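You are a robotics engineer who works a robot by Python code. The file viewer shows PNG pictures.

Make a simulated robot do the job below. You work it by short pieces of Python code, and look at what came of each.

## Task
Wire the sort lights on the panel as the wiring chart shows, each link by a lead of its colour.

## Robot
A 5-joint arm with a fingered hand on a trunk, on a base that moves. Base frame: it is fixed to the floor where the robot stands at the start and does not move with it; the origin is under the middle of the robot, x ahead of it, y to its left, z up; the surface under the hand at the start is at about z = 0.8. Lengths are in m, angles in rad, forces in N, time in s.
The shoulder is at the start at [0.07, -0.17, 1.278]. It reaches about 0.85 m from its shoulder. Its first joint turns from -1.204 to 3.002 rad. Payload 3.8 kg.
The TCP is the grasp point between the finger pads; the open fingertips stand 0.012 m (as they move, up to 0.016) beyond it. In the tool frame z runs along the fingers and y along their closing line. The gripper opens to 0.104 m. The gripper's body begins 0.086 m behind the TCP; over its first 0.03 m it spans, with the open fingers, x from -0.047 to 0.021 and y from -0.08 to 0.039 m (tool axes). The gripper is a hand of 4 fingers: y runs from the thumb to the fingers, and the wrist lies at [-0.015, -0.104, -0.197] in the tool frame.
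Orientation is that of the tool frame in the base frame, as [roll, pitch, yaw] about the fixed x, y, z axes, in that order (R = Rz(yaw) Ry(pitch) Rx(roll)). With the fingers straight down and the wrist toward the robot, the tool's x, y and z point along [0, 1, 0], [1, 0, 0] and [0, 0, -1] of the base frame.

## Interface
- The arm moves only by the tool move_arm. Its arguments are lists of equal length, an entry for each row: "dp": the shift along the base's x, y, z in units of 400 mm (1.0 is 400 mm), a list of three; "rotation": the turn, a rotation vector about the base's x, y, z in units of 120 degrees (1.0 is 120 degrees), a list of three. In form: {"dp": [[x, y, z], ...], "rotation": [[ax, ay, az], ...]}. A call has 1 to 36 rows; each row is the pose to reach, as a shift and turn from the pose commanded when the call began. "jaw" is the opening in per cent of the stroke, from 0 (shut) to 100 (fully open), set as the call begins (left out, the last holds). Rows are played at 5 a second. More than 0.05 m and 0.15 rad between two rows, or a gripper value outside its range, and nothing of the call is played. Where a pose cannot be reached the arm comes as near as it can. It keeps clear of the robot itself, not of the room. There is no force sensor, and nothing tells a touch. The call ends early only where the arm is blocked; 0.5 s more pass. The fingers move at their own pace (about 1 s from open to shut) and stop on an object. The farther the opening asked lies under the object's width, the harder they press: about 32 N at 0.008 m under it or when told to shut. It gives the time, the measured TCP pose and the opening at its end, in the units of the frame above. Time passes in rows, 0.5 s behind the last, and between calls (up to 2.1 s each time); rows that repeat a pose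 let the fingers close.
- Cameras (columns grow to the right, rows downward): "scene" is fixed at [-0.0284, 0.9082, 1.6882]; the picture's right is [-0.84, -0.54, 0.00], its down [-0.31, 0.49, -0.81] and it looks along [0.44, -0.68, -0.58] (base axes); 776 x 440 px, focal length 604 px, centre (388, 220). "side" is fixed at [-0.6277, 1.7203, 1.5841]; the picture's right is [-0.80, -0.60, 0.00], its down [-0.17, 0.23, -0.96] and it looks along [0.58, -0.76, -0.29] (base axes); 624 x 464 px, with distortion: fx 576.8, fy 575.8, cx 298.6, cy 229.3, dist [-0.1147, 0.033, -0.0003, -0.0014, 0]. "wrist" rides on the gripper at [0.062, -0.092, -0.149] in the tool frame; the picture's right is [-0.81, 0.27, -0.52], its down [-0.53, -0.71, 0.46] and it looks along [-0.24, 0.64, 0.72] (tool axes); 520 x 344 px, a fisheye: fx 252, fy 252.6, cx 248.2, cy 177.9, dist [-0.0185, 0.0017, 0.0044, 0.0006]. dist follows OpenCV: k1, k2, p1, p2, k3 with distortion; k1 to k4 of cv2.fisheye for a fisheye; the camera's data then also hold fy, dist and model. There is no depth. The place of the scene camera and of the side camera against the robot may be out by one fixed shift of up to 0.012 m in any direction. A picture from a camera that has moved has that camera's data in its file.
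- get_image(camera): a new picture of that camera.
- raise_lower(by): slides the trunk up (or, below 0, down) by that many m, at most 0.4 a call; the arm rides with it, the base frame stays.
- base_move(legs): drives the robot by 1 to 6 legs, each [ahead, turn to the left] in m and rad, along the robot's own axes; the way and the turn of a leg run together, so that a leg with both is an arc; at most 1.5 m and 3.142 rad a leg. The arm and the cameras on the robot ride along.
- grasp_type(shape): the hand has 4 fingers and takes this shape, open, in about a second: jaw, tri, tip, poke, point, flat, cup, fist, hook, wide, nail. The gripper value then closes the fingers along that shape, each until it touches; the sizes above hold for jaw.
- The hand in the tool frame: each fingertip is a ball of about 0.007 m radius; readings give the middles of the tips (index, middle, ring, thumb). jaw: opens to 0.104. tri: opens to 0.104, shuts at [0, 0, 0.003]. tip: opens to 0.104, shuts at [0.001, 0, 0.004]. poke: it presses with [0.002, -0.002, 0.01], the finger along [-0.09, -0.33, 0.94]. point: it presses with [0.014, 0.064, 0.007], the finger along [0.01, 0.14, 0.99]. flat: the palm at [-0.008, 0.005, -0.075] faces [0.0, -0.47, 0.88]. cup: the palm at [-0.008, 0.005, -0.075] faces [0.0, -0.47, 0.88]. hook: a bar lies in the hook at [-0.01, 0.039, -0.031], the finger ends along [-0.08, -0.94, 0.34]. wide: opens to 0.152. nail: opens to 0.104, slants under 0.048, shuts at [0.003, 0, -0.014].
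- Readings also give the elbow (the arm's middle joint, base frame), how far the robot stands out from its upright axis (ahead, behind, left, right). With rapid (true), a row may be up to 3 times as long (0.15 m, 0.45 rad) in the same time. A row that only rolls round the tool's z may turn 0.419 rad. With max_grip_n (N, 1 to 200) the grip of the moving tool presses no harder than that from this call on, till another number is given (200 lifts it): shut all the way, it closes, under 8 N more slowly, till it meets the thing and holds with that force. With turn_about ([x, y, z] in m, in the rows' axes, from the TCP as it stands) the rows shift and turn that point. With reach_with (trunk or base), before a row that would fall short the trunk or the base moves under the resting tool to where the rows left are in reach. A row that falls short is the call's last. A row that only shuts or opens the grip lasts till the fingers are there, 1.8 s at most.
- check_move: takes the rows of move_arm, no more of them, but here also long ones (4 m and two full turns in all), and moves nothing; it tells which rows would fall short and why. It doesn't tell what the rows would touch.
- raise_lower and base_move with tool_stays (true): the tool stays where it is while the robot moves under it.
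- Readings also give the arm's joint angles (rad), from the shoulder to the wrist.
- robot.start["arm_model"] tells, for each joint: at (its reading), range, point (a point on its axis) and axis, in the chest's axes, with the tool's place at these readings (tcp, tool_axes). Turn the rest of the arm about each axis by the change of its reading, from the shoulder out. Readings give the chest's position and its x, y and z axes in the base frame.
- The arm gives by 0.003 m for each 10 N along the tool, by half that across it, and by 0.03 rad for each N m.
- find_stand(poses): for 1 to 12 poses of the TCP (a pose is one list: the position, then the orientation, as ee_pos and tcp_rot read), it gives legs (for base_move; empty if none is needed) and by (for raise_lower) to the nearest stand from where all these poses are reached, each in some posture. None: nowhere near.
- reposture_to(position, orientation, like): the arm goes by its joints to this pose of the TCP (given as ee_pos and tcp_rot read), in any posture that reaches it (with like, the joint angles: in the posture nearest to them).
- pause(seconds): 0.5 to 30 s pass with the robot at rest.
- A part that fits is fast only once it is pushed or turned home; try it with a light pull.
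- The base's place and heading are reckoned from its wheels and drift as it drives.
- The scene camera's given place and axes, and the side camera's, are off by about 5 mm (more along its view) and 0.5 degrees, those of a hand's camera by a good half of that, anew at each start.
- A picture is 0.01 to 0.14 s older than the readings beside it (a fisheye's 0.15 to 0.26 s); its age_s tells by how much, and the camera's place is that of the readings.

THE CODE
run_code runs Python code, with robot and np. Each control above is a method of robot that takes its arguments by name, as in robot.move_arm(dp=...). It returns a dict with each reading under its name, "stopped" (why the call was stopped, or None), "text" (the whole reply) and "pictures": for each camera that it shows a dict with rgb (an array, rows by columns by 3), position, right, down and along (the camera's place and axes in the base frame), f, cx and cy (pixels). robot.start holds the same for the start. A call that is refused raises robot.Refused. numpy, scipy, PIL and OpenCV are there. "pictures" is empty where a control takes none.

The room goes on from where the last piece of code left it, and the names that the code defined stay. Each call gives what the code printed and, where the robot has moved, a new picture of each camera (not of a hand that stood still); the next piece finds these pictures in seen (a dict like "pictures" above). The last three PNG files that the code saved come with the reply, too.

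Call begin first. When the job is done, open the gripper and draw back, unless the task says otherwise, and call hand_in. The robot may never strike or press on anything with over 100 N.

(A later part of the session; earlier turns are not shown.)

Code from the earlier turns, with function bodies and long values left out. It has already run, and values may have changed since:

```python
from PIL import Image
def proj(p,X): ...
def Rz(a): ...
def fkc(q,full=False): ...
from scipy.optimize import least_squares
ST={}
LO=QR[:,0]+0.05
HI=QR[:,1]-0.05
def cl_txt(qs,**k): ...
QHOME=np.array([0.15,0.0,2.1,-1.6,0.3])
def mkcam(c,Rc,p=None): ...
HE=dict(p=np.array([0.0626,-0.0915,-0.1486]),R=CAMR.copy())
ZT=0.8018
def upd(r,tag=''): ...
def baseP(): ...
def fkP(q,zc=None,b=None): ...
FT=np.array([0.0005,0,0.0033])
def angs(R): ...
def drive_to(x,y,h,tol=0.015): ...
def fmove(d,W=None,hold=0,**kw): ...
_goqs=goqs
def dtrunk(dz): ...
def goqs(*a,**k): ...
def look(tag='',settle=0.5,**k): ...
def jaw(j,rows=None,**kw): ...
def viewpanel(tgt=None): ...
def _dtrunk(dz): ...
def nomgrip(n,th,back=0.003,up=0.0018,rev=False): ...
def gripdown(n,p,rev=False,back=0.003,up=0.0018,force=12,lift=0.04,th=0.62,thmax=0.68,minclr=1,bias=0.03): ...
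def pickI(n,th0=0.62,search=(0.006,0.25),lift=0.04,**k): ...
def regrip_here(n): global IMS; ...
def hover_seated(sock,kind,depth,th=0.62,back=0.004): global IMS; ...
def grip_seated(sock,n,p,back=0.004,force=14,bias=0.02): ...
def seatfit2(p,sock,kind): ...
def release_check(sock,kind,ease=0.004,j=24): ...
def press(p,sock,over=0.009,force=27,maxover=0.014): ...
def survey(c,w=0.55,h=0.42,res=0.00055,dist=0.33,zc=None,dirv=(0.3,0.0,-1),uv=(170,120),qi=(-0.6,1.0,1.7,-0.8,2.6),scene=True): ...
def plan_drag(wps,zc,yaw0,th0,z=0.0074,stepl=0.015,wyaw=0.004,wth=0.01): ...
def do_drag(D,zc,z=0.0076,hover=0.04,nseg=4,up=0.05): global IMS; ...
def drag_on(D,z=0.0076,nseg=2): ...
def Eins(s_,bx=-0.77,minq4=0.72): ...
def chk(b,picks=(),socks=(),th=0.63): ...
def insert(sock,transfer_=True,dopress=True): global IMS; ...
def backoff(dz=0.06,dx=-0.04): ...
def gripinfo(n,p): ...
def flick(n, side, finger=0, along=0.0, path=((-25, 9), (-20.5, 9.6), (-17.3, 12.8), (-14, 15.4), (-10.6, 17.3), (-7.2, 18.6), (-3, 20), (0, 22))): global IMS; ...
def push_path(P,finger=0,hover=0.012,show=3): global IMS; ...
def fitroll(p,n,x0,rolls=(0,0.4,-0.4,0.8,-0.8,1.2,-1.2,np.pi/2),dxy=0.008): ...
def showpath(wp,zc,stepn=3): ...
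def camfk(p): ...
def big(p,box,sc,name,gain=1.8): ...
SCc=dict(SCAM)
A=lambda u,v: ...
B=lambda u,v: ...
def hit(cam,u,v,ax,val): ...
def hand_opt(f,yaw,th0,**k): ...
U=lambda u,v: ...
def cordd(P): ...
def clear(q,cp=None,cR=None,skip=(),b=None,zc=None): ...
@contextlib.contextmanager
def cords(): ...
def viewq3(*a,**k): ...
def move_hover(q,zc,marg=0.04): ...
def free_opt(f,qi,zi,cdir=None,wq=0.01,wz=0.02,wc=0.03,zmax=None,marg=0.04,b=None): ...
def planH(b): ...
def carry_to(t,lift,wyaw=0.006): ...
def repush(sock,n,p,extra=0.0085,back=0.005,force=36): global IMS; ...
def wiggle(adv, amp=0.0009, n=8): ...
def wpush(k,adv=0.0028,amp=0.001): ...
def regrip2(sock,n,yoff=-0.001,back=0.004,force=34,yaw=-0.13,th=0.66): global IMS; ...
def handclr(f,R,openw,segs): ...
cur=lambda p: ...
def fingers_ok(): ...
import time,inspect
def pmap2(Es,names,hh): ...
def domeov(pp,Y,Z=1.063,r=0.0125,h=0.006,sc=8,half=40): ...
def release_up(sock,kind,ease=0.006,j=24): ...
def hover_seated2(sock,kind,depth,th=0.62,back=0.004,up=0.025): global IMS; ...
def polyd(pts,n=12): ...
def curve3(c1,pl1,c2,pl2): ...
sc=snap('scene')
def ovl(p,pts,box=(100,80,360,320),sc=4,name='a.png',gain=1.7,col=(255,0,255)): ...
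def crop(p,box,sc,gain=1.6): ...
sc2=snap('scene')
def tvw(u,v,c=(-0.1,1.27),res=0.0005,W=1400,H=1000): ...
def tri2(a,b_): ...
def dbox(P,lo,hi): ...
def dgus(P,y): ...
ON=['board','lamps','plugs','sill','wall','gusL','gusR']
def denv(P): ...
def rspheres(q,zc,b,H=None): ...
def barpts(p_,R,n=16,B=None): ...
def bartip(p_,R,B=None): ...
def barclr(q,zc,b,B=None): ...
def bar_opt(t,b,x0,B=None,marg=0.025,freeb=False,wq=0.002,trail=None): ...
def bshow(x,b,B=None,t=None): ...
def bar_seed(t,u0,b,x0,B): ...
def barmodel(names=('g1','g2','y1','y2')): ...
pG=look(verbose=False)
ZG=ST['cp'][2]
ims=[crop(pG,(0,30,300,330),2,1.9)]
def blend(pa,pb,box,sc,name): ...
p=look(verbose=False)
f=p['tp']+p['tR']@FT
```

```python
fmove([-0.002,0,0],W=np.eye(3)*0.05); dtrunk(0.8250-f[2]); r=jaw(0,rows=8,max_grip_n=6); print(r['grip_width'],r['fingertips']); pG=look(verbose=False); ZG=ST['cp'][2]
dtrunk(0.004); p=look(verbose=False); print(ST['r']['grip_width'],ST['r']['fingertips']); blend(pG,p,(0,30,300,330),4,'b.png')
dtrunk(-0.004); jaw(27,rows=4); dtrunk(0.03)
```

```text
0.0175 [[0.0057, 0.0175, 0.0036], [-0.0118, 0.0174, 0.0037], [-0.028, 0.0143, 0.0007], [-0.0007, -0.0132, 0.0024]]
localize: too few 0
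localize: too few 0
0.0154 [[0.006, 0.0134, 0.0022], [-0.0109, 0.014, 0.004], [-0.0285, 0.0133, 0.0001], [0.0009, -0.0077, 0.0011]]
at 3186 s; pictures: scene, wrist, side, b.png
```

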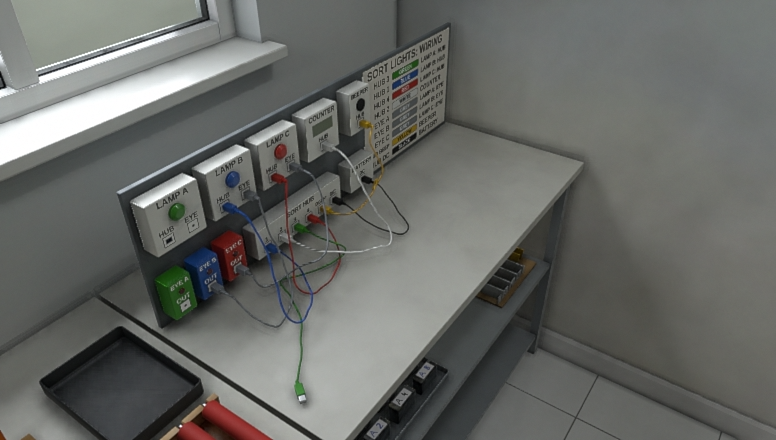

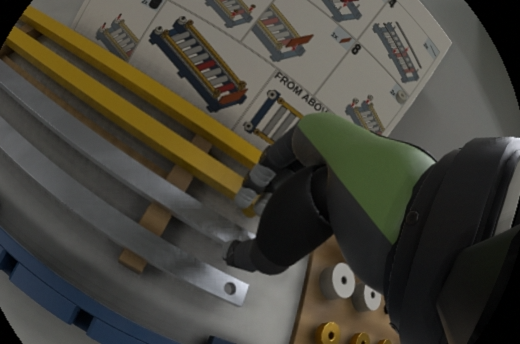

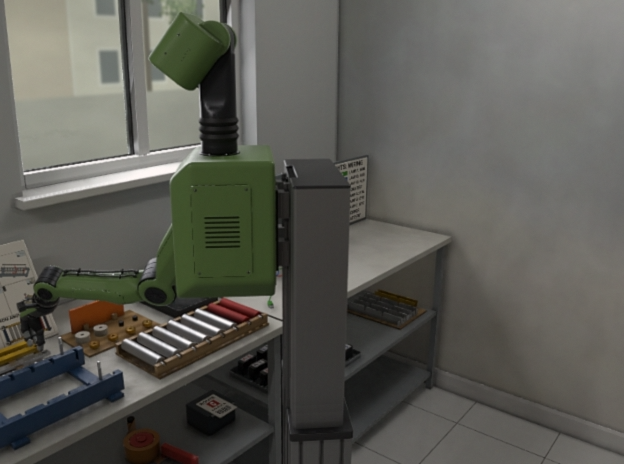

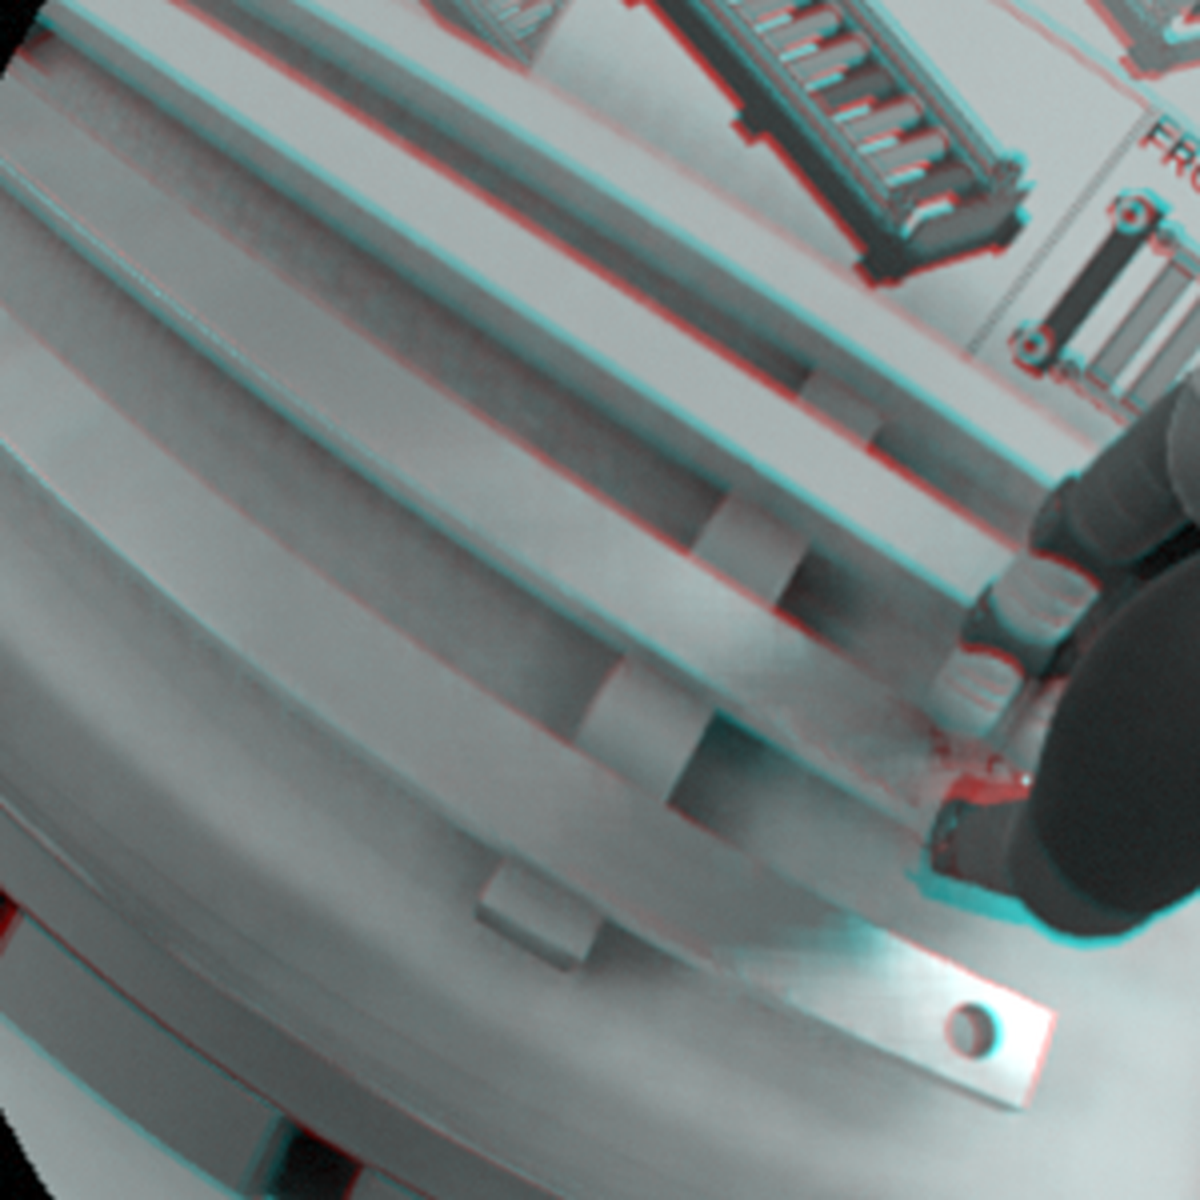

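```python
dtrunk(1.47-ST['cp'][2]); goqs([np.array(QHOME)])
r=ST['r']; print({k:v for k,v in r.items() if k not in('pictures','text')})
am=robot.start['arm_model']; print(am)
p_,R_,pts,axs=fkc(np.array([1.57,0,0,0,0]),True); print(np.array(pts).round(3),np.array(axs).round(2),p_)
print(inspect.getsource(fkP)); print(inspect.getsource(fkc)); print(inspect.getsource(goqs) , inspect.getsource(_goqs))
```

```text
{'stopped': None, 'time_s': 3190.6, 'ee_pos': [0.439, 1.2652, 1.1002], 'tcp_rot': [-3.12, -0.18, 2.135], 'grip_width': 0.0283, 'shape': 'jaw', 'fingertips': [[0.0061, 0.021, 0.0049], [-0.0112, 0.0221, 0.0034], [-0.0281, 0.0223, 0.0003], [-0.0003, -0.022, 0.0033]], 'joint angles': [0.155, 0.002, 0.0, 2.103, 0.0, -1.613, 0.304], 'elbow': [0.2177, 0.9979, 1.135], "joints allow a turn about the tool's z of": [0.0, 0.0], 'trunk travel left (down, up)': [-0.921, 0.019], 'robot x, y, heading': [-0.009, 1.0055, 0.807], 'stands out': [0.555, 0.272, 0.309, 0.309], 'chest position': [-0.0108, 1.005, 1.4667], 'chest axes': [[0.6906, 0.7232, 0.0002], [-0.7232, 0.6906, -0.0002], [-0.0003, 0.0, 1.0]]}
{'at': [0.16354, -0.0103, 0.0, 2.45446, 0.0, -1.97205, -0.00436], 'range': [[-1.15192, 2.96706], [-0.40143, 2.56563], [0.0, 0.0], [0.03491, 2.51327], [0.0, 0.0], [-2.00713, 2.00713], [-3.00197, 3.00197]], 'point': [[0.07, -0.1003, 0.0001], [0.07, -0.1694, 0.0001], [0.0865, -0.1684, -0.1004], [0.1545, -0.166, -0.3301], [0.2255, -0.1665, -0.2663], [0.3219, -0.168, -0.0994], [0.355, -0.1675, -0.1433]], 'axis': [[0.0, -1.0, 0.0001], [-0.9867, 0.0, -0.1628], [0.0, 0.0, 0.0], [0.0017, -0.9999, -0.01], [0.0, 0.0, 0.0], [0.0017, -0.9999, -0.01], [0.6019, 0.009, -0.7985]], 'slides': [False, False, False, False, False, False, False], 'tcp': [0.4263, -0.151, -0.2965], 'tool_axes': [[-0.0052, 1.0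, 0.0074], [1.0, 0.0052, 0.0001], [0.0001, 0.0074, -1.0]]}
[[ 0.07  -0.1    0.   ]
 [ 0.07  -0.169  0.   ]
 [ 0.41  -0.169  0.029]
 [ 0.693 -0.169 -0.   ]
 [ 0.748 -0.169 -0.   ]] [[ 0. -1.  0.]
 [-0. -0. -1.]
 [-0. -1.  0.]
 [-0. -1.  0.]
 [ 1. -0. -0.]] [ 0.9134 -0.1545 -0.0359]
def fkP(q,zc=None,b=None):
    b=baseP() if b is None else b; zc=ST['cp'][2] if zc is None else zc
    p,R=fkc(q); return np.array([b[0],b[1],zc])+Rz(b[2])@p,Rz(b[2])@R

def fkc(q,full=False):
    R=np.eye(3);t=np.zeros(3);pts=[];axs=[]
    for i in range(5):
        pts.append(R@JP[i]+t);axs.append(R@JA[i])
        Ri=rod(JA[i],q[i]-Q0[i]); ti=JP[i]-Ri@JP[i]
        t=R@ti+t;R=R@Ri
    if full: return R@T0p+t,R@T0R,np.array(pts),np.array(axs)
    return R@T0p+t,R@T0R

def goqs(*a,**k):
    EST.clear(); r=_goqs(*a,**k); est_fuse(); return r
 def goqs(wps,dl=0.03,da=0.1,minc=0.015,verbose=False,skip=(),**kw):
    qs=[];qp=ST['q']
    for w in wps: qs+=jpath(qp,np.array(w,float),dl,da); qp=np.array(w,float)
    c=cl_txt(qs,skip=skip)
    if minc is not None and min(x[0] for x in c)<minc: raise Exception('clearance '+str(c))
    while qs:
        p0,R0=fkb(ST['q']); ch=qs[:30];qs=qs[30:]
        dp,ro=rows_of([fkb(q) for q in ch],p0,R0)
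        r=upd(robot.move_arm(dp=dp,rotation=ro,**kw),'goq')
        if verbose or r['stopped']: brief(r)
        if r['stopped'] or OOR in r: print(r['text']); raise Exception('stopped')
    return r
at 3191 s; pictures: scene, wrist, side
```

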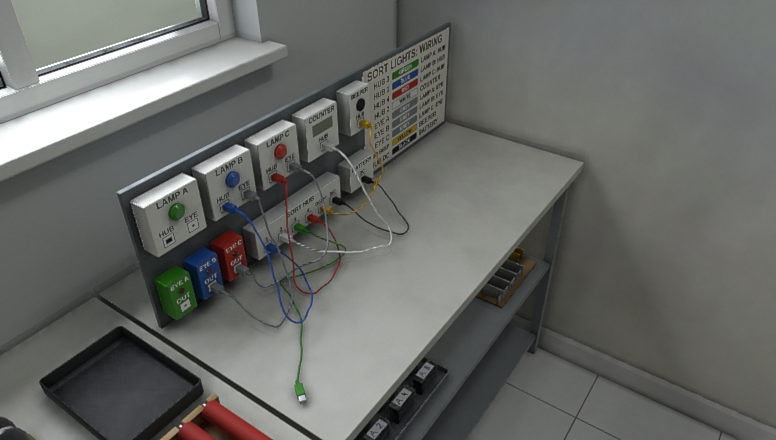

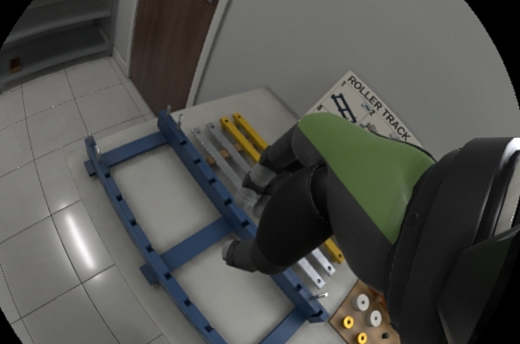

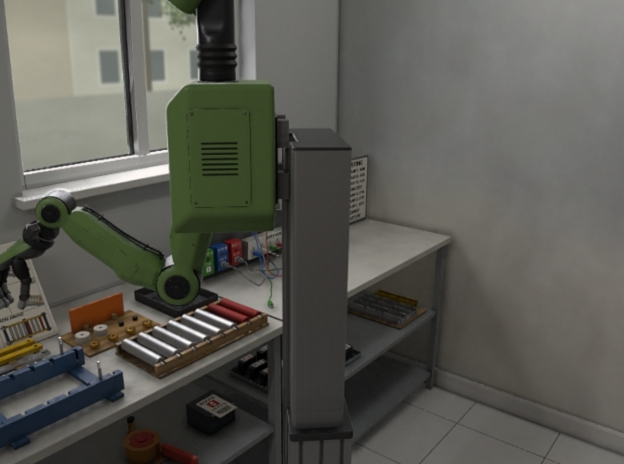

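```python
def stq(r):
    j=r['joint angles']; return np.array([j[0],j[1],j[3],j[5],j[6]])
def arm_frames(q,zc,b):
    p_,R,pts,axs=fkc(q,True); c=np.array([b[0],b[1],zc]); Rb=Rz(b[2]); return c+Rb@p_,Rb@R,c+pts@Rb.T,axs@Rb.T
def ring(c,ax,r,n=40):
    ax=ax/np.linalg.norm(ax); a=np.cross(ax,[0.3,0.5,0.8]);a/=np.linalg.norm(a); b_=np.cross(ax,a); t=np.linspace(0,6.283,n); return c+r*(np.cos(t)[:,None]*a+np.sin(t)[:,None]*b_)
def armov(pic,cam,q,zc,b,box,sc_,name):
    p_,R,pts,axs=arm_frames(q,zc,b); O=[]
    d=pts[3]-pts[2]; d/=np.linalg.norm(d); n=np.cross(axs[3],d)
    for s_ in (-0.04,0.04): O+=list(ring(pts[3]+s_*axs[3],axs[3],0.035))
    for t in (0.06,0.14,0.22):
        for u in np.linspace(-1,1,9):
            for v in (-1,1): O+=[pts[3]-t*d+0.035*u*axs[3]+0.035*v*n,pts[3]-t*d+0.035*v*axs[3]+0.035*u*n]
    for t in (0.05,0.075): O+=list(ring(pts[3]+t*axs[4],axs[4],0.033))
    O+=list(ring(p_+R@[0.062,-0.092,-0.155],cam['along'],0.02))
    return ovl(dict(rgb=pic['rgb'],P=cam),O,box=box,sc=sc_,name=name,gain=1.6)
print(stq(sc['st']),sc['st']['chest position'])
armov(sc,SCc,stq(sc['st']),sc['st']['chest position'][2],np.array([-0.7735,0.2715,1.0127]),(70,170,330,360),5,'a.png')
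armov(sc2,SCc,stq(sc2['st']),sc2['st']['chest position'][2],np.array([-0.7735,0.2715,1.0127]),(190,240,450,430),5,'b.png');
```

```text
[ 0.415  0.283  1.559 -1.452 -1.264] [0.0198, 0.3081, 1.4599]
at 3191 s; pictures: a.png, b.png
```

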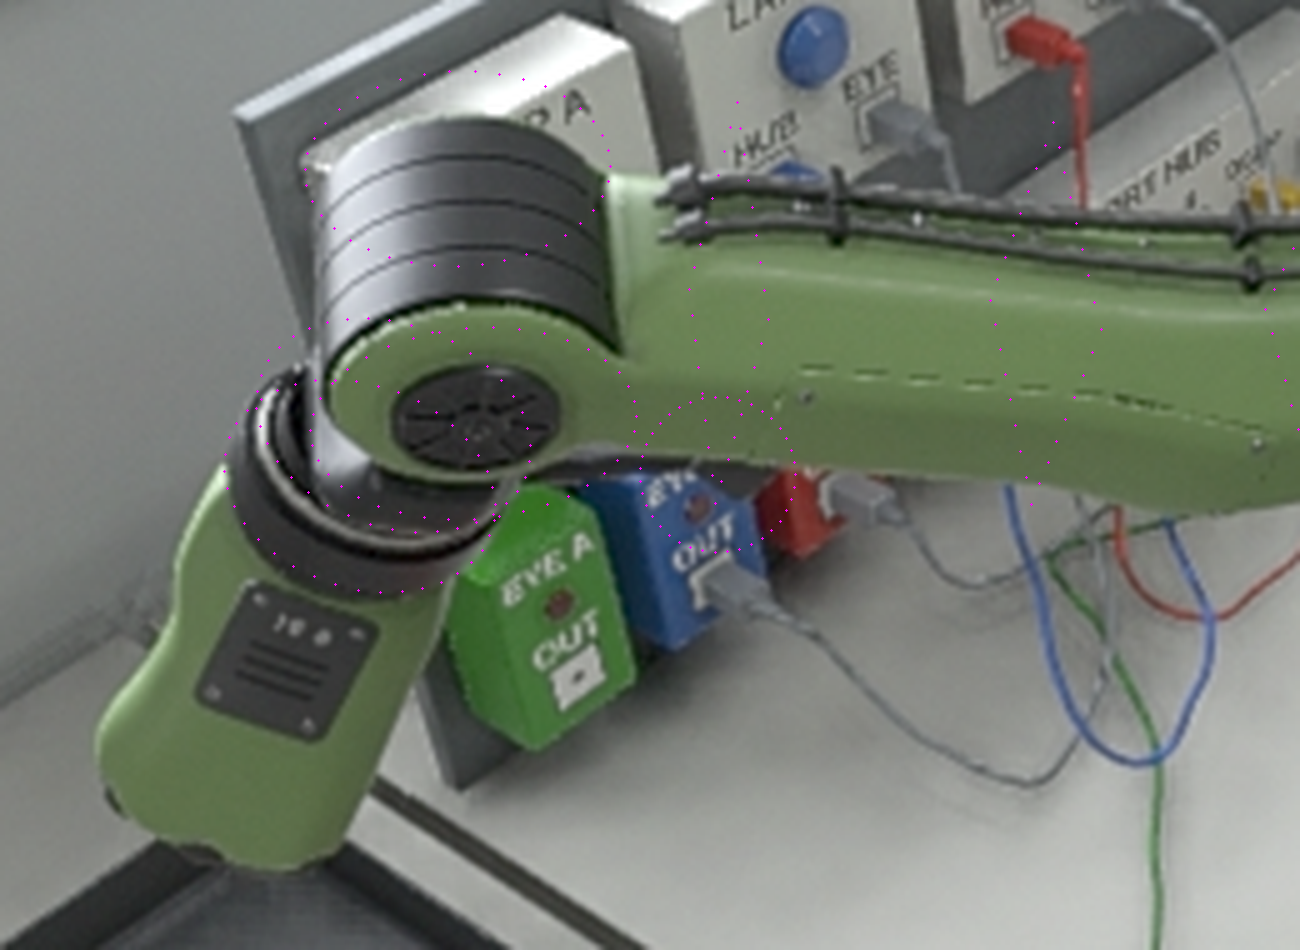

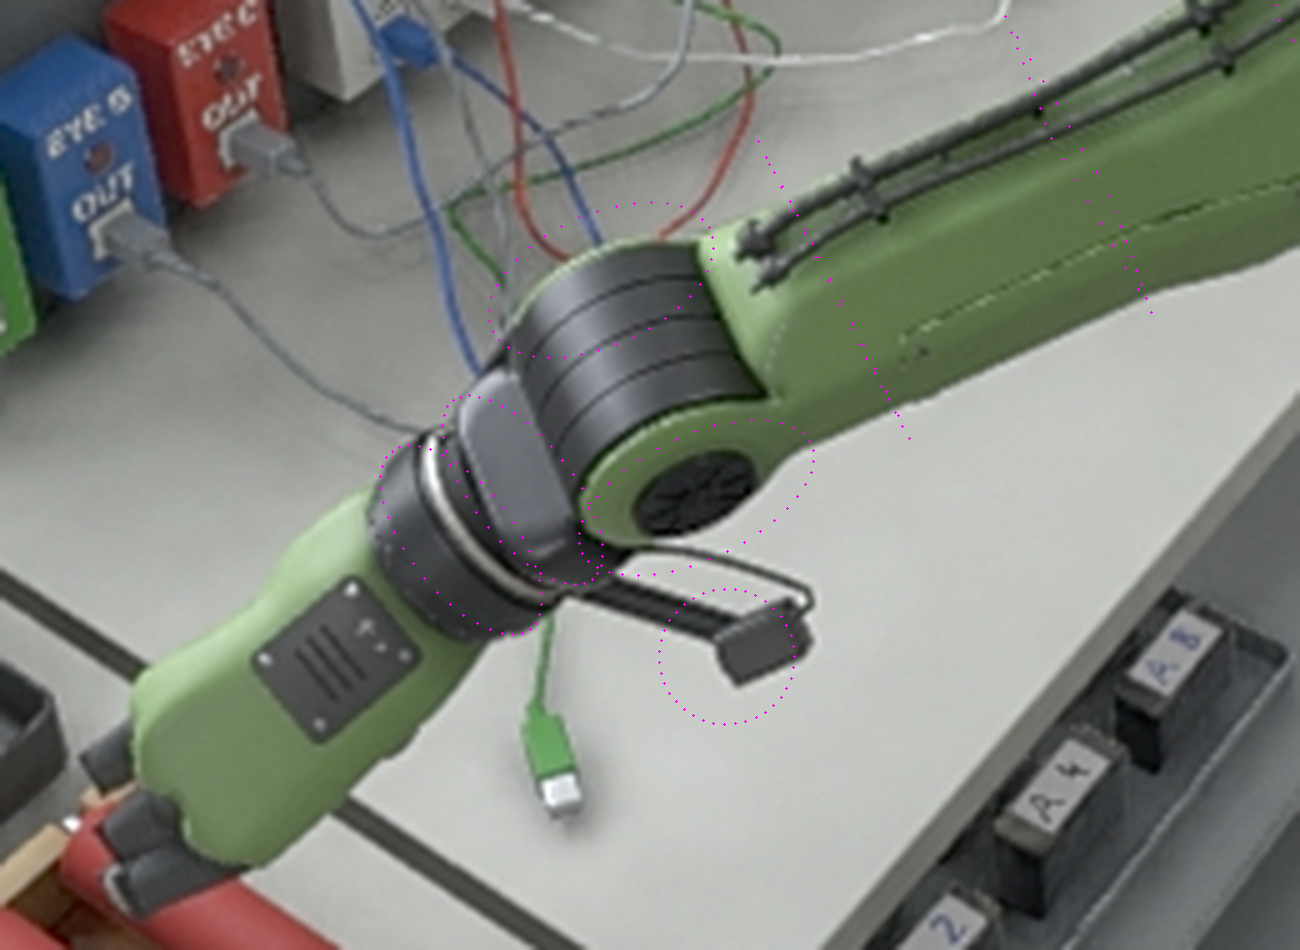

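```python
HT=[((0.066,-0.096,-0.158),0.018,'cam'),((0.04,-0.09,-0.155),0.012,'camarm'),((-0.012,-0.02,-0.11),0.034,'palm'),((-0.012,-0.05,-0.135),0.034,'palm0'),((0,-0.047,-0.05),0.02,'thumb'),((0,-0.031,-0.017),0.011,'thumb2'),((0,-0.021,0.003),0.008,'thumbtip'),((0,-0.052,-0.085),0.025,'thumb3'),
    ((0.001,0.021,0.003),0.008,'ftip'),((0.004,0.033,-0.018),0.009,'dip'),((0.008,0.039,-0.038),0.011,'pip'),((-0.028,0.02,-0.035),0.012,'ring'),((-0.03,0.035,-0.05),0.012,'ring2'),((-0.011,0.035,-0.045),0.012,'mid')]
for x_ in (0.008,-0.012,-0.032): HT+=[((x_,0.024,-0.078),0.016,'knuckle'),((x_,0.003,-0.1),0.016,'back')]
HTc=np.array([a for a,_,_ in HT]);HTr=np.array([a for _,a,_ in HT]);HTn=[a for _,_,a in HT]
def rspheres(q,zc,b,H=None):
    Hc,Hr,Hn=H or (HTc,HTr,HTn); p_,R,pts,axs=arm_frames(q,zc,b); d=pts[3]-pts[2]; d/=np.linalg.norm(d)
    P=[pts[2],(pts[1]+pts[2])/2];rad=[0.06,0.06];nm=['elbow','upper']
    for t in np.arange(0.02,0.25,0.02):
        for s_ in (-1,1): P.append(pts[3]-t*d+0.011*s_*axs[3]); rad.append(0.029+max(0,t-0.12)*0.13); nm.append('fore')
    for s_ in (-1,1): P.append(pts[3]+0.012*s_*axs[3]); rad.append(0.035); nm.append('wrist')
    for t in (0.035,0.062): P.append(pts[3]+t*axs[4]); rad.append(0.036); nm.append('flange')
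    return np.vstack([P,p_+Hc@R.T]),np.r_[rad,Hr],nm+list(Hn),p_,R
ROL=dict(L=0.160,u=np.array([0,0,1.]),o=np.array([0,0,0.003]))
def rolpts(p_,R,B=None):
    B=B or ROL; s_=np.r_[np.linspace(0,B['L']-0.024,8),B['L']-0.003]; return p_+(B['o']+s_[:,None]*B['u'])@R.T,np.r_[np.full(8,0.016),0.003]
def roltip(p_,R,B=None):
    B=B or ROL; return p_+R@(B['o']+B['L']*B['u'])
def rolD(q,zc,b,B=None):
    P,rad,nm,p_,R=rspheres(q,zc,b); Q,rq=rolpts(p_,R,B); return denv(P)-rad,denv(Q)-rq,nm,p_,R
def rshow(x,b,B=None):
    D,Db,nm,p_,R=rolD(x[:5],x[5],b,B); o=np.argsort(D.min(1))[:3]; k=Db.min(1).argmin(); w=arm_frames(x[:5],x[5],b)[2][3]
    return 'b %s q %s zc %.3f tip %s wr %s y %s z %s | %s | rol-%s %.0f'%(np.round(b,2),x[:5].round(2),x[5],roltip(p_,R,B).round(3),w.round(3),R[:,1].round(2),R[:,2].round(2),' '.join('%s-%s %.0f'%(nm[D[i].argmin()],ON[i],D[i].min()*1000) for i in o),ON[k],Db.min()*1000)
def rol_opt(t,b,x0,B=None,marg=0.015,free=(),wq=0.002,q2min=0.3,wx=0.03,zfix=False):
    free=list(free)
    def unp(x):
        bb=np.array(b,float); bb[free]=x[6:]; return bb
    def F(x):
        D,Db,nm,p_,R=rolD(x[:5],x0[5] if zfix else x[5],unp(x),B)
        return np.r_[3*(roltip(p_,R,B)-t),np.minimum(D.min(0)-marg,0),np.minimum(Db.min(0)-0.004,0),wq*(x[:6]-x0[:6]),wx*max(0,abs(R[2,0])-0.1),wx*max(0,abs(R[2,1])-0.15)]
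    lo=np.r_[LO,1.05,np.array([-1.2,-0.3,0.5])[free]];hi=np.r_[HI,1.48,np.array([-0.6,1.0,1.25])[free]]; lo[2]=q2min
    o=least_squares(F,np.clip(np.r_[x0[:6],np.array(b)[free]],lo+1e-4,hi-1e-4),bounds=(lo,hi),max_nfev=60); x=o.x[:6].copy()
    if zfix: x[5]=x0[5]
    return x,unp(o.x),o.cost
for bx in (-0.675,-0.69,-0.71):
    print(bx)
    for t in [(0.179,-0.005),(0.09,0.05),(0.145,0.16),(0.2,0.26),(0.22,0.31)]:
        best=None
        for x0,b0 in [([1.4,0.8,0.4,-1.3,0.8,1.2],[bx,t[1]+0.05,0.85]),([1.2,1.0,0.4,-1.3,1.5,1.25],[bx,t[1]+0.05,1.0]),([1.4,0.7,0.4,-1.3,0.0,1.2],[bx,t[1]+0.1,0.75])]:
            x,bb,c_=rol_opt(np.r_[t,ZT+0.002],b0,np.array(x0),free=(1,2),wq=2e-4)
            if best is None or c_<best[2]: best=(x,bb,c_)
        print('  ',rshow(*best[:2]))
```

```text
-0.675
   b [-0.68  0.1   0.68] q [ 1.18  0.71  0.35 -1.13  0.62] zc 1.256 tip [ 0.179 -0.005  0.804] wr [ 0.104 -0.004  1.172] y [ 0.86 -0.5  -0.11] z [-0.06  0.11 -0.99] | fore-board 15 cam-sill 15 pip-wall 15 | rol-wall 50
   b [-0.68  0.12  0.94] q [ 0.9   0.87  0.36 -1.55  1.53] zc 1.343 tip [0.09  0.05  0.804] wr [0.103 0.102 1.175] y [ 0.16 -0.98 -0.15] z [-0.12  0.13 -0.98] | flange-board 15 cam-sill 19 flange-lamps 28 | rol-board 25
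   b [-0.68  0.23  0.64] q [ 1.21  0.57  0.43 -1.23  0.19] zc 1.242 tip [0.145 0.16  0.804] wr [0.098 0.186 1.175] y [ 0.98 -0.09 -0.15] z [-0.16 -0.09 -0.98] | fore-board 15 flange-sill 21 pip-wall 28 | rol-wall 69
   b [-0.68  0.32  0.99] q [ 0.92  0.92  0.3  -1.07  1.09] zc 1.323 tip [0.2   0.26  0.804] wr [0.109 0.301 1.166] y [ 0.7  -0.72 -0.03] z [ 0.02  0.06 -1.  ] | fore-board 15 flange-sill 15 pip-wall 15 | rol-gusL 39
   b [-0.68  0.35  1.03] q [ 0.91  0.97  0.3  -1.1   1.28] zc 1.310 tip [0.22  0.31  0.804] wr [0.113 0.349 1.162] y [ 0.58 -0.81 -0.03] z [ 0.09  0.1  -0.99] | fore-board 11 cam-sill 12 pip-wall 14 | rol-gusL 13
-0.69
   b [-0.69  0.03  0.84] q [ 1.2   0.81  0.31 -1.14  0.68] zc 1.245 tip [ 0.179 -0.005  0.804] wr [ 0.103 -0.007  1.171] y [ 0.86 -0.49 -0.11] z [-0.06  0.11 -0.99] | fore-board 15 cam-sill 15 pip-wall 15 | rol-wall 50
   b [-0.69  0.16  0.98] q [ 0.97  1.01  0.31 -1.55  1.42] zc 1.292 tip [0.09  0.05  0.804] wr [0.103 0.102 1.175] y [ 0.16 -0.97 -0.15] z [-0.12  0.13 -0.98] | flange-board 15 cam-sill 19 flange-lamps 28 | rol-board 25
   b [-0.69  0.17  0.79] q [ 1.28  0.66  0.36 -1.23  0.17] zc 1.217 tip [0.145 0.16  0.804] wr [0.096 0.182 1.175] y [ 0.99 -0.02 -0.15] z [-0.15 -0.1  -0.98] | fore-board 15 flange-sill 23 fore-lamps 30 | rol-wall 70
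   b [-0.69  0.27  0.96] q [ 1.02  0.88  0.3  -1.04  0.96] zc 1.300 tip [0.2   0.26  0.804] wr [0.098 0.274 1.165] y [ 0.79 -0.61 -0.04] z [ 0.03  0.11 -0.99] | fore-board 11 cam-sill 14 pip-wall 14 | rol-wall 40
   b [-0.69  0.34  1.04] q [ 0.99  0.99  0.3  -1.1   1.17] zc 1.278 tip [0.219 0.31  0.805] wr [0.105 0.334 1.162] y [ 0.64 -0.76 -0.03] z [ 0.1   0.13 -0.99] | fore-board 7 cam-sill 10 pip-wall 13 | rol-gusL 13
-0.71
   b [-0.71 -0.    1.  ] q [ 1.13  0.95  0.3  -1.16  0.91] zc 1.246 tip [ 0.179 -0.005  0.805] wr [ 0.09  -0.     1.169] y [ 0.77 -0.63 -0.09] z [-0.    0.14 -0.99] | fore-board 11 cam-sill 15 fore-lamps 28 | rol-wall 60
   b [-0.71  0.1   1.16] q [ 1.04  1.17  0.3  -1.56  1.16] zc 1.225 tip [0.09  0.05  0.804] wr [0.096 0.1   1.176] y [ 0.41 -0.9  -0.17] z [-0.17  0.1  -0.98] | fore-board 15 cam-sill 19 flange-lamps 28 | rol-board 26
   b [-0.71  0.21  0.85] q [ 1.22  0.85  0.33 -1.24  0.68] zc 1.227 tip [0.145 0.16  0.804] wr [0.086 0.159 1.174] y [ 0.83 -0.53 -0.15] z [-0.1   0.12 -0.99] | flange-board 15 cam-sill 25 fore-lamps 31 | rol-wall 78
   b [-0.71  0.26  1.02] q [ 1.12  0.98  0.3  -1.1   0.91] zc 1.239 tip [0.199 0.26  0.806] wr [0.091 0.265 1.165] y [ 0.78 -0.62 -0.04] z [ 0.05  0.13 -0.99] | fore-board 7 cam-sill 15 pip-wall 19 | rol-gusL 41
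   b [-0.71  0.32  1.06] q [ 1.09  1.02  0.3  -1.07  0.99] zc 1.236 tip [0.218 0.31  0.808] wr [0.092 0.32  1.161] y [ 0.74 -0.67 -0.01] z [ 0.11  0.14 -0.98] | fore-board 2 cam-sill 12 pip-wall 13 | rol-gusL 13
at 3191 s; pictures: none, as the robot has not moved
```

```python
upd(robot.grasp_type(shape='tip'),'shape'); jaw(24,rows=3)
drive_to(-0.78,0.33,1.0); p=viewpanel([-0.03,0.2,0.9]); b=baseP()
def camq(cpos,tgt,uv,qi,zc):
    def F(q):
        c_,Rc=(lambda pr:(pr[0]+pr[1]@HE['p'],pr[1]@HE['R']))(fkP(q,zc)); cam=mkcam(c_,Rc)
        return np.r_[0.5*(c_-cpos),0.001*(proj(cam,np.array(tgt)[None])[0]-uv),0.005*(q-qi),2*np.minimum(clear(q,zc=zc)[0].ravel()-0.06,0)]
    o=least_squares(F,np.clip(qi,LO+1e-3,HI-1e-3),bounds=(LO,HI)); c_,Rc=(lambda pr:(pr[0]+pr[1]@HE['p'],pr[1]@HE['R']))(fkP(o.x,zc))
    print(o.x.round(2),c_.round(3),proj(mkcam(c_,Rc),np.array(tgt)[None])[0].round(0),fkP(o.x,zc)[0].round(3),cl_txt([o.x],zc=zc)); return o.x
Vq=[camq(np.array(c_),[-0.52,0.3,0.15],(140,170),np.array(qi),1.42) for c_,qi in [([-0.52,0.65,1.0],[-0.2,0.0,1.7,-1.6,0.0]),([-0.52,0.65,1.0],[-0.2,0.0,1.7,-1.9,2.5]),([-0.55,-0.1,1.0],[-1.0,1.3,1.2,-1.0,1.5]),([-0.55,-0.1,1.0],[-1.0,1.0,1.2,1.0,1.5])]]
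```

```text
base [-0.7829  0.3378  1.0008] t 3203.2
view q [-0.18  0.9   1.71 -1.26 -1.13] tcp [-0.06   0.339  1.087] cam [-0.228  0.322  1.162] pix [119. 109.] [(0.25, 'palm2'), (0.047, 'tip'), (0.835, 'upper')]
  path [(0.163, 'tip'), (0.043, 'tip')] ends (0.273, 'ring') (0.047, 'tip')
loc n=18 med=0.08 max=0.26 dcam [-8.1 -7.2 -0.8] seg [-0.8157 -0.0337 -0.0463]
base [-0.7904  0.3401  0.9832]
[ 0.04 -0.13  1.54 -1.74 -1.18] [-0.527  0.544  1.028] [156. 227.] [-0.503  0.555  0.844] [(0.051, 'tip'), (0.443, 'fore'), (1.015, 'upper')]
[ 0.05 -0.13  1.42 -1.96  2.94] [-0.42   0.577  0.961] [124. 151.] [-0.531  0.555  0.814] [(0.057, 'thumb'), (0.411, 'cam'), (1.015, 'upper')]
[-1.1   0.6   0.64  0.91  1.13] [-0.57  -0.098  1.013] [135. 173.] [-0.512 -0.092  0.837] [(0.059, 'ring'), (0.433, 'palm2'), (0.511, 'fore')]
[-1.1   0.6   0.64  0.91  1.12] [-0.57  -0.099  1.013] [135. 173.] [-0.512 -0.092  0.837] [(0.059, 'ring'), (0.433, 'palm2'), (0.511, 'fore')]
at 3210 s; pictures: scene, wrist, side
```

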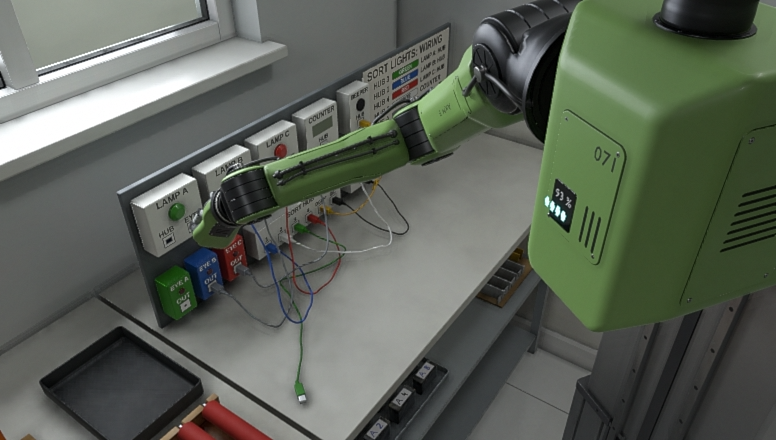

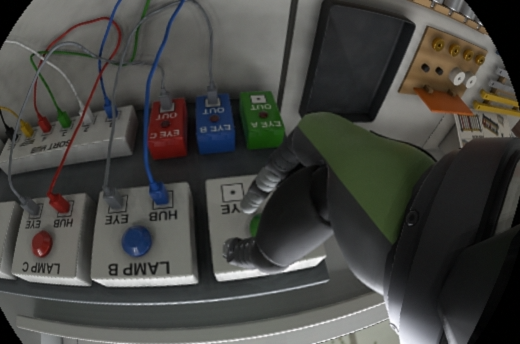

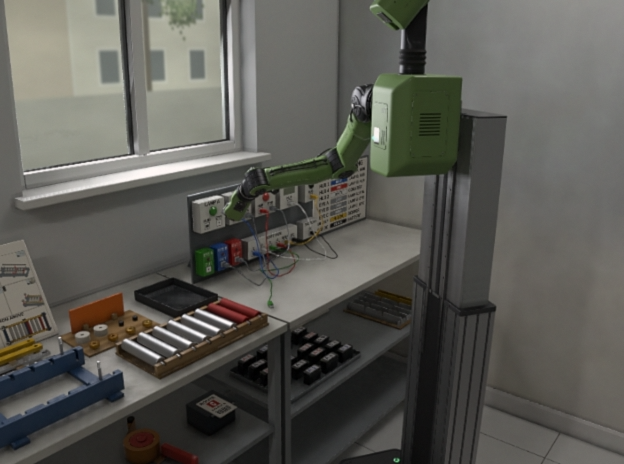

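```python
move_hover(np.array(QHOME),1.47); goqs([Vq[0]]); pV0=look(verbose=False); big(pV0,(0,0,520,344),3,'a.png',2.2)
goqs([np.array([-0.3,0.6,2.0,-1.2,0.3])]); move_hover(Vq[2],1.47); pV1=look(verbose=False); big(pV1,(0,0,520,344),3,'b.png',2.2)
```

```text
path [(0.161, 'tip'), (0.044, 'tip')] ends (0.049, 'tip') (0.273, 'ring')
localize: too few 0
Traceback (most recent call last):
  File "code363", line 2, in <module>
    goqs([np.array([-0.3,0.6,2.0,-1.2,0.3])]); move_hover(Vq[2],1.47); pV1=look(verbose=False); big(pV1,(0,0,520,344),3,'b.png',2.2)
    ~~~~^^^^^^^^^^^^^^^^^^^^^^^^^^^^^^^^^^^^^
  File "code59", line 20, in goqs
    EST.clear(); r=_goqs(*a,**k); est_fuse(); return r
                   ~~~~~^^^^^^^^
  File "code13", line 8, in goqs
    if minc is not None and min(x[0] for x in c)<minc: raise Exception('clearance '+str(c))
                                                       ^^^^^^^^^^^^^^^^^^^^^^^^^^^^^^^^^^^^
Exception: clearance [(0.007, 'tip'), (0.223, 'ring'), (0.833, 'upper')]
at 3221 s; pictures: scene, wrist, side, a.png
```

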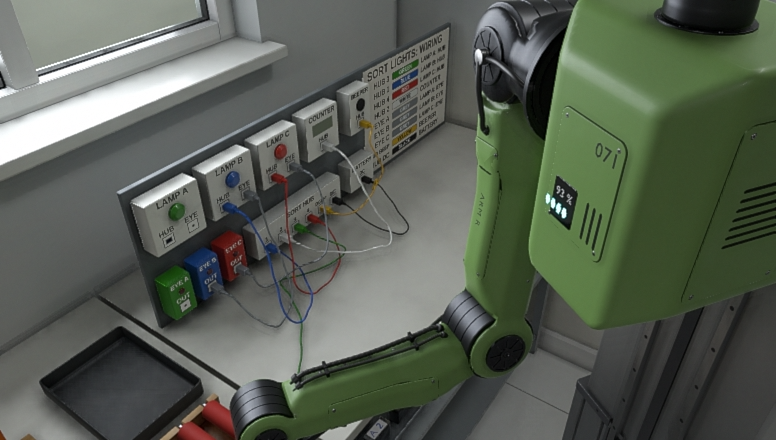

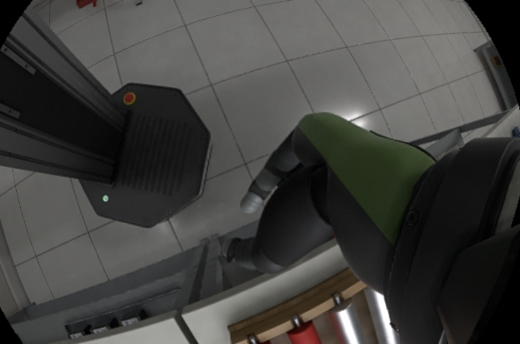

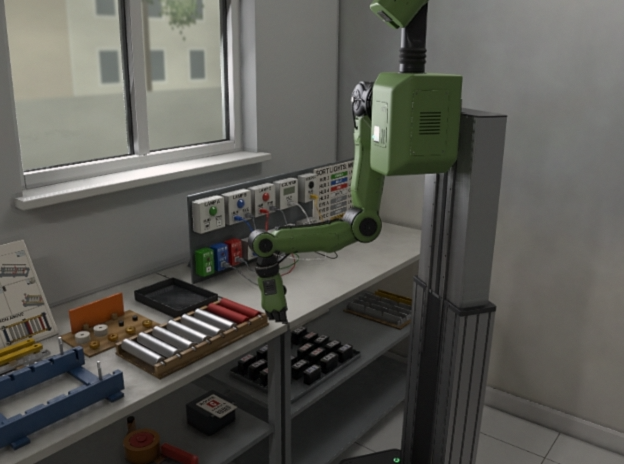

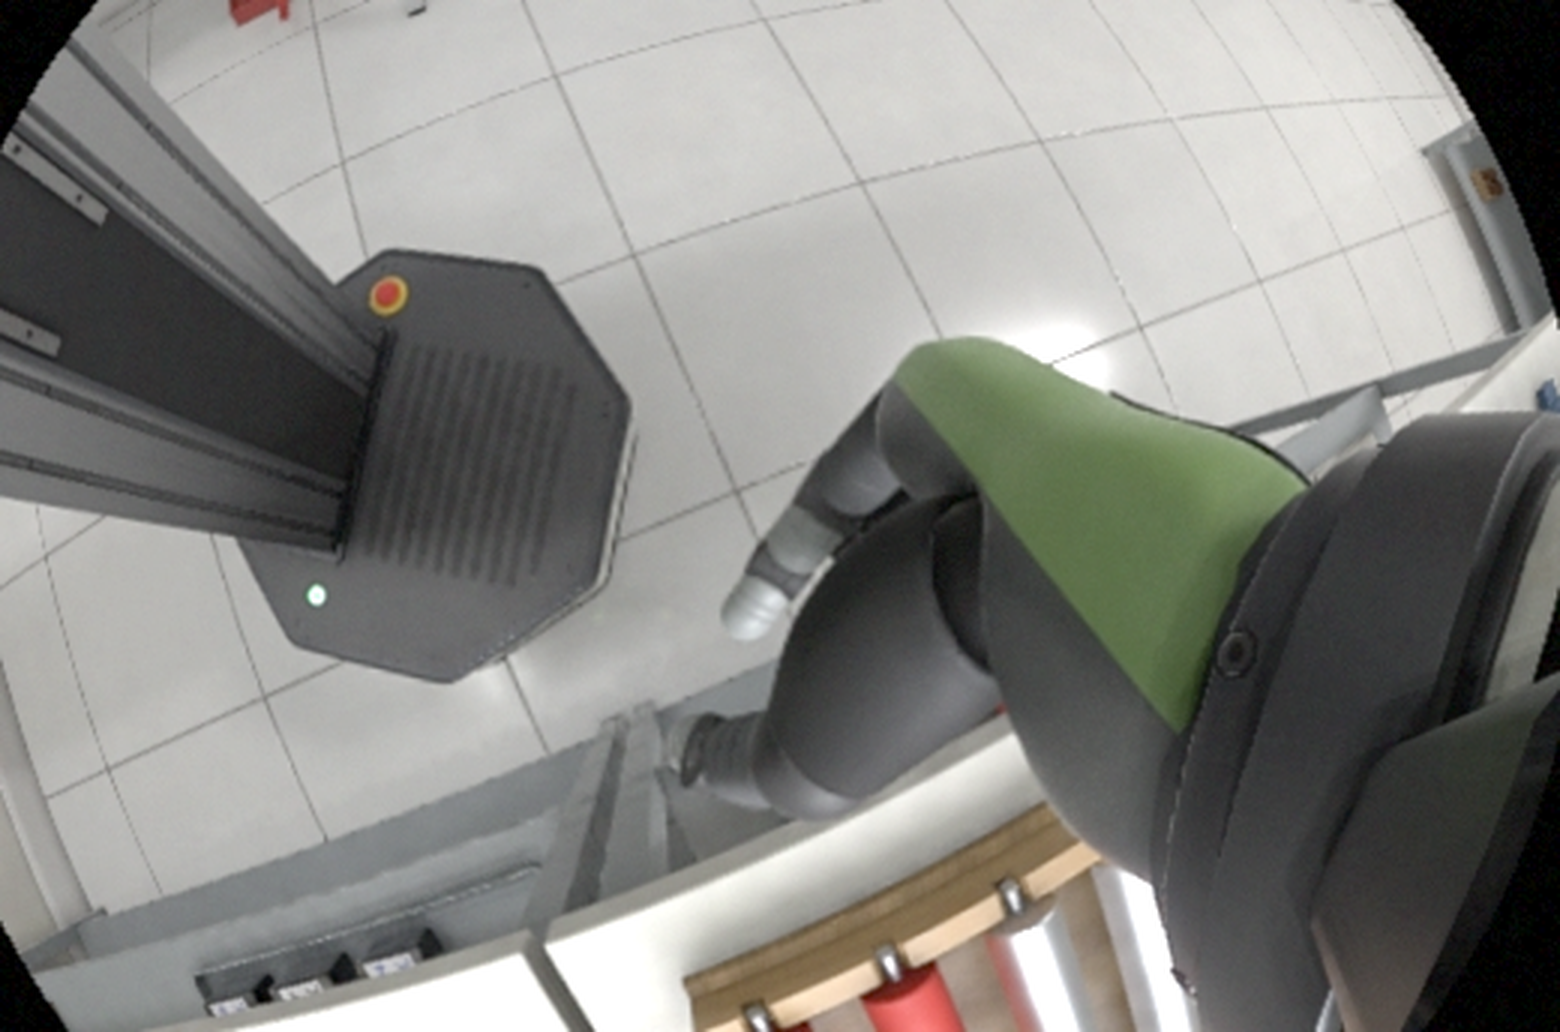

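```python
b=baseP(); print(b,pV0['P']['position'])
Vx=np.array([(385,249),(538,266),(631,405),(597,580),(452,682),(297,645)])/3-1/3
for z in (0.12,0.16,0.2,0.24):
    X=np.array([hit(pV0['P'],u,v,2,z) for u,v in Vx]); L_=(X[:,:2]-b[:2])@Rz(b[2])[:2,:2]; print(z,L_.round(3).tolist())
for z in (0.0,0.1,0.14,0.18):
    print(z,[hit(pV0['P'],u/3,v/3,2,z).round(3).tolist() for u,v in [(105,912),(330,838),(585,742),(610,718),(655,705),(770,665)]])
print('table edge',hit(pV0['P'],300/3,1000/3,2,ZT),hit(pV0['P'],800/3,820/3,2,ZT))
Image.fromarray(crop(pV0,(90,150,240,270),9,2.6)).save('a.png')
```

```text
[-0.791   0.3405  0.9833] [-0.5277  0.5463  1.0773]
0.12 [[-0.167, 0.3], [0.07, 0.303], [0.239, 0.131], [0.24, -0.099], [0.076, -0.264], [-0.157, -0.266]]
0.16 [[-0.147, 0.283], [0.08, 0.286], [0.243, 0.121], [0.244, -0.099], [0.086, -0.257], [-0.137, -0.26]]
0.2 [[-0.127, 0.266], [0.09, 0.269], [0.246, 0.111], [0.247, -0.099], [0.096, -0.251], [-0.117, -0.253]]
0.24 [[-0.106, 0.249], [0.101, 0.252], [0.249, 0.101], [0.25, -0.099], [0.106, -0.244], [-0.098, -0.246]]
0.0 [[-0.383, -0.672, 0.0], [-0.379, -0.083, 0.0], [-0.374, 0.368, 0.0], [-0.392, 0.417, 0.0], [-0.384, 0.484, 0.0], [-0.369, 0.658, 0.0]]
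0.1 [[-0.396, -0.558, 0.1], [-0.392, -0.025, 0.1], [-0.388, 0.385, 0.1], [-0.405, 0.429, 0.1], [-0.397, 0.489, 0.1], [-0.384, 0.648, 0.1]]
0.14 [[-0.402, -0.513, 0.14], [-0.398, -0.001, 0.14], [-0.394, 0.392, 0.14], [-0.41, 0.433, 0.14], [-0.402, 0.492, 0.14], [-0.39, 0.644, 0.14]]
0.18 [[-0.407, -0.468, 0.18], [-0.403, 0.022, 0.18], [-0.4, 0.398, 0.18], [-0.415, 0.438, 0.18], [-0.408, 0.494, 0.18], [-0.396, 0.639, 0.18]]
table edge [-0.4263  0.3271  0.8018] [-0.4272  0.5615  0.8018]
at 3221 s; pictures: a.png
```

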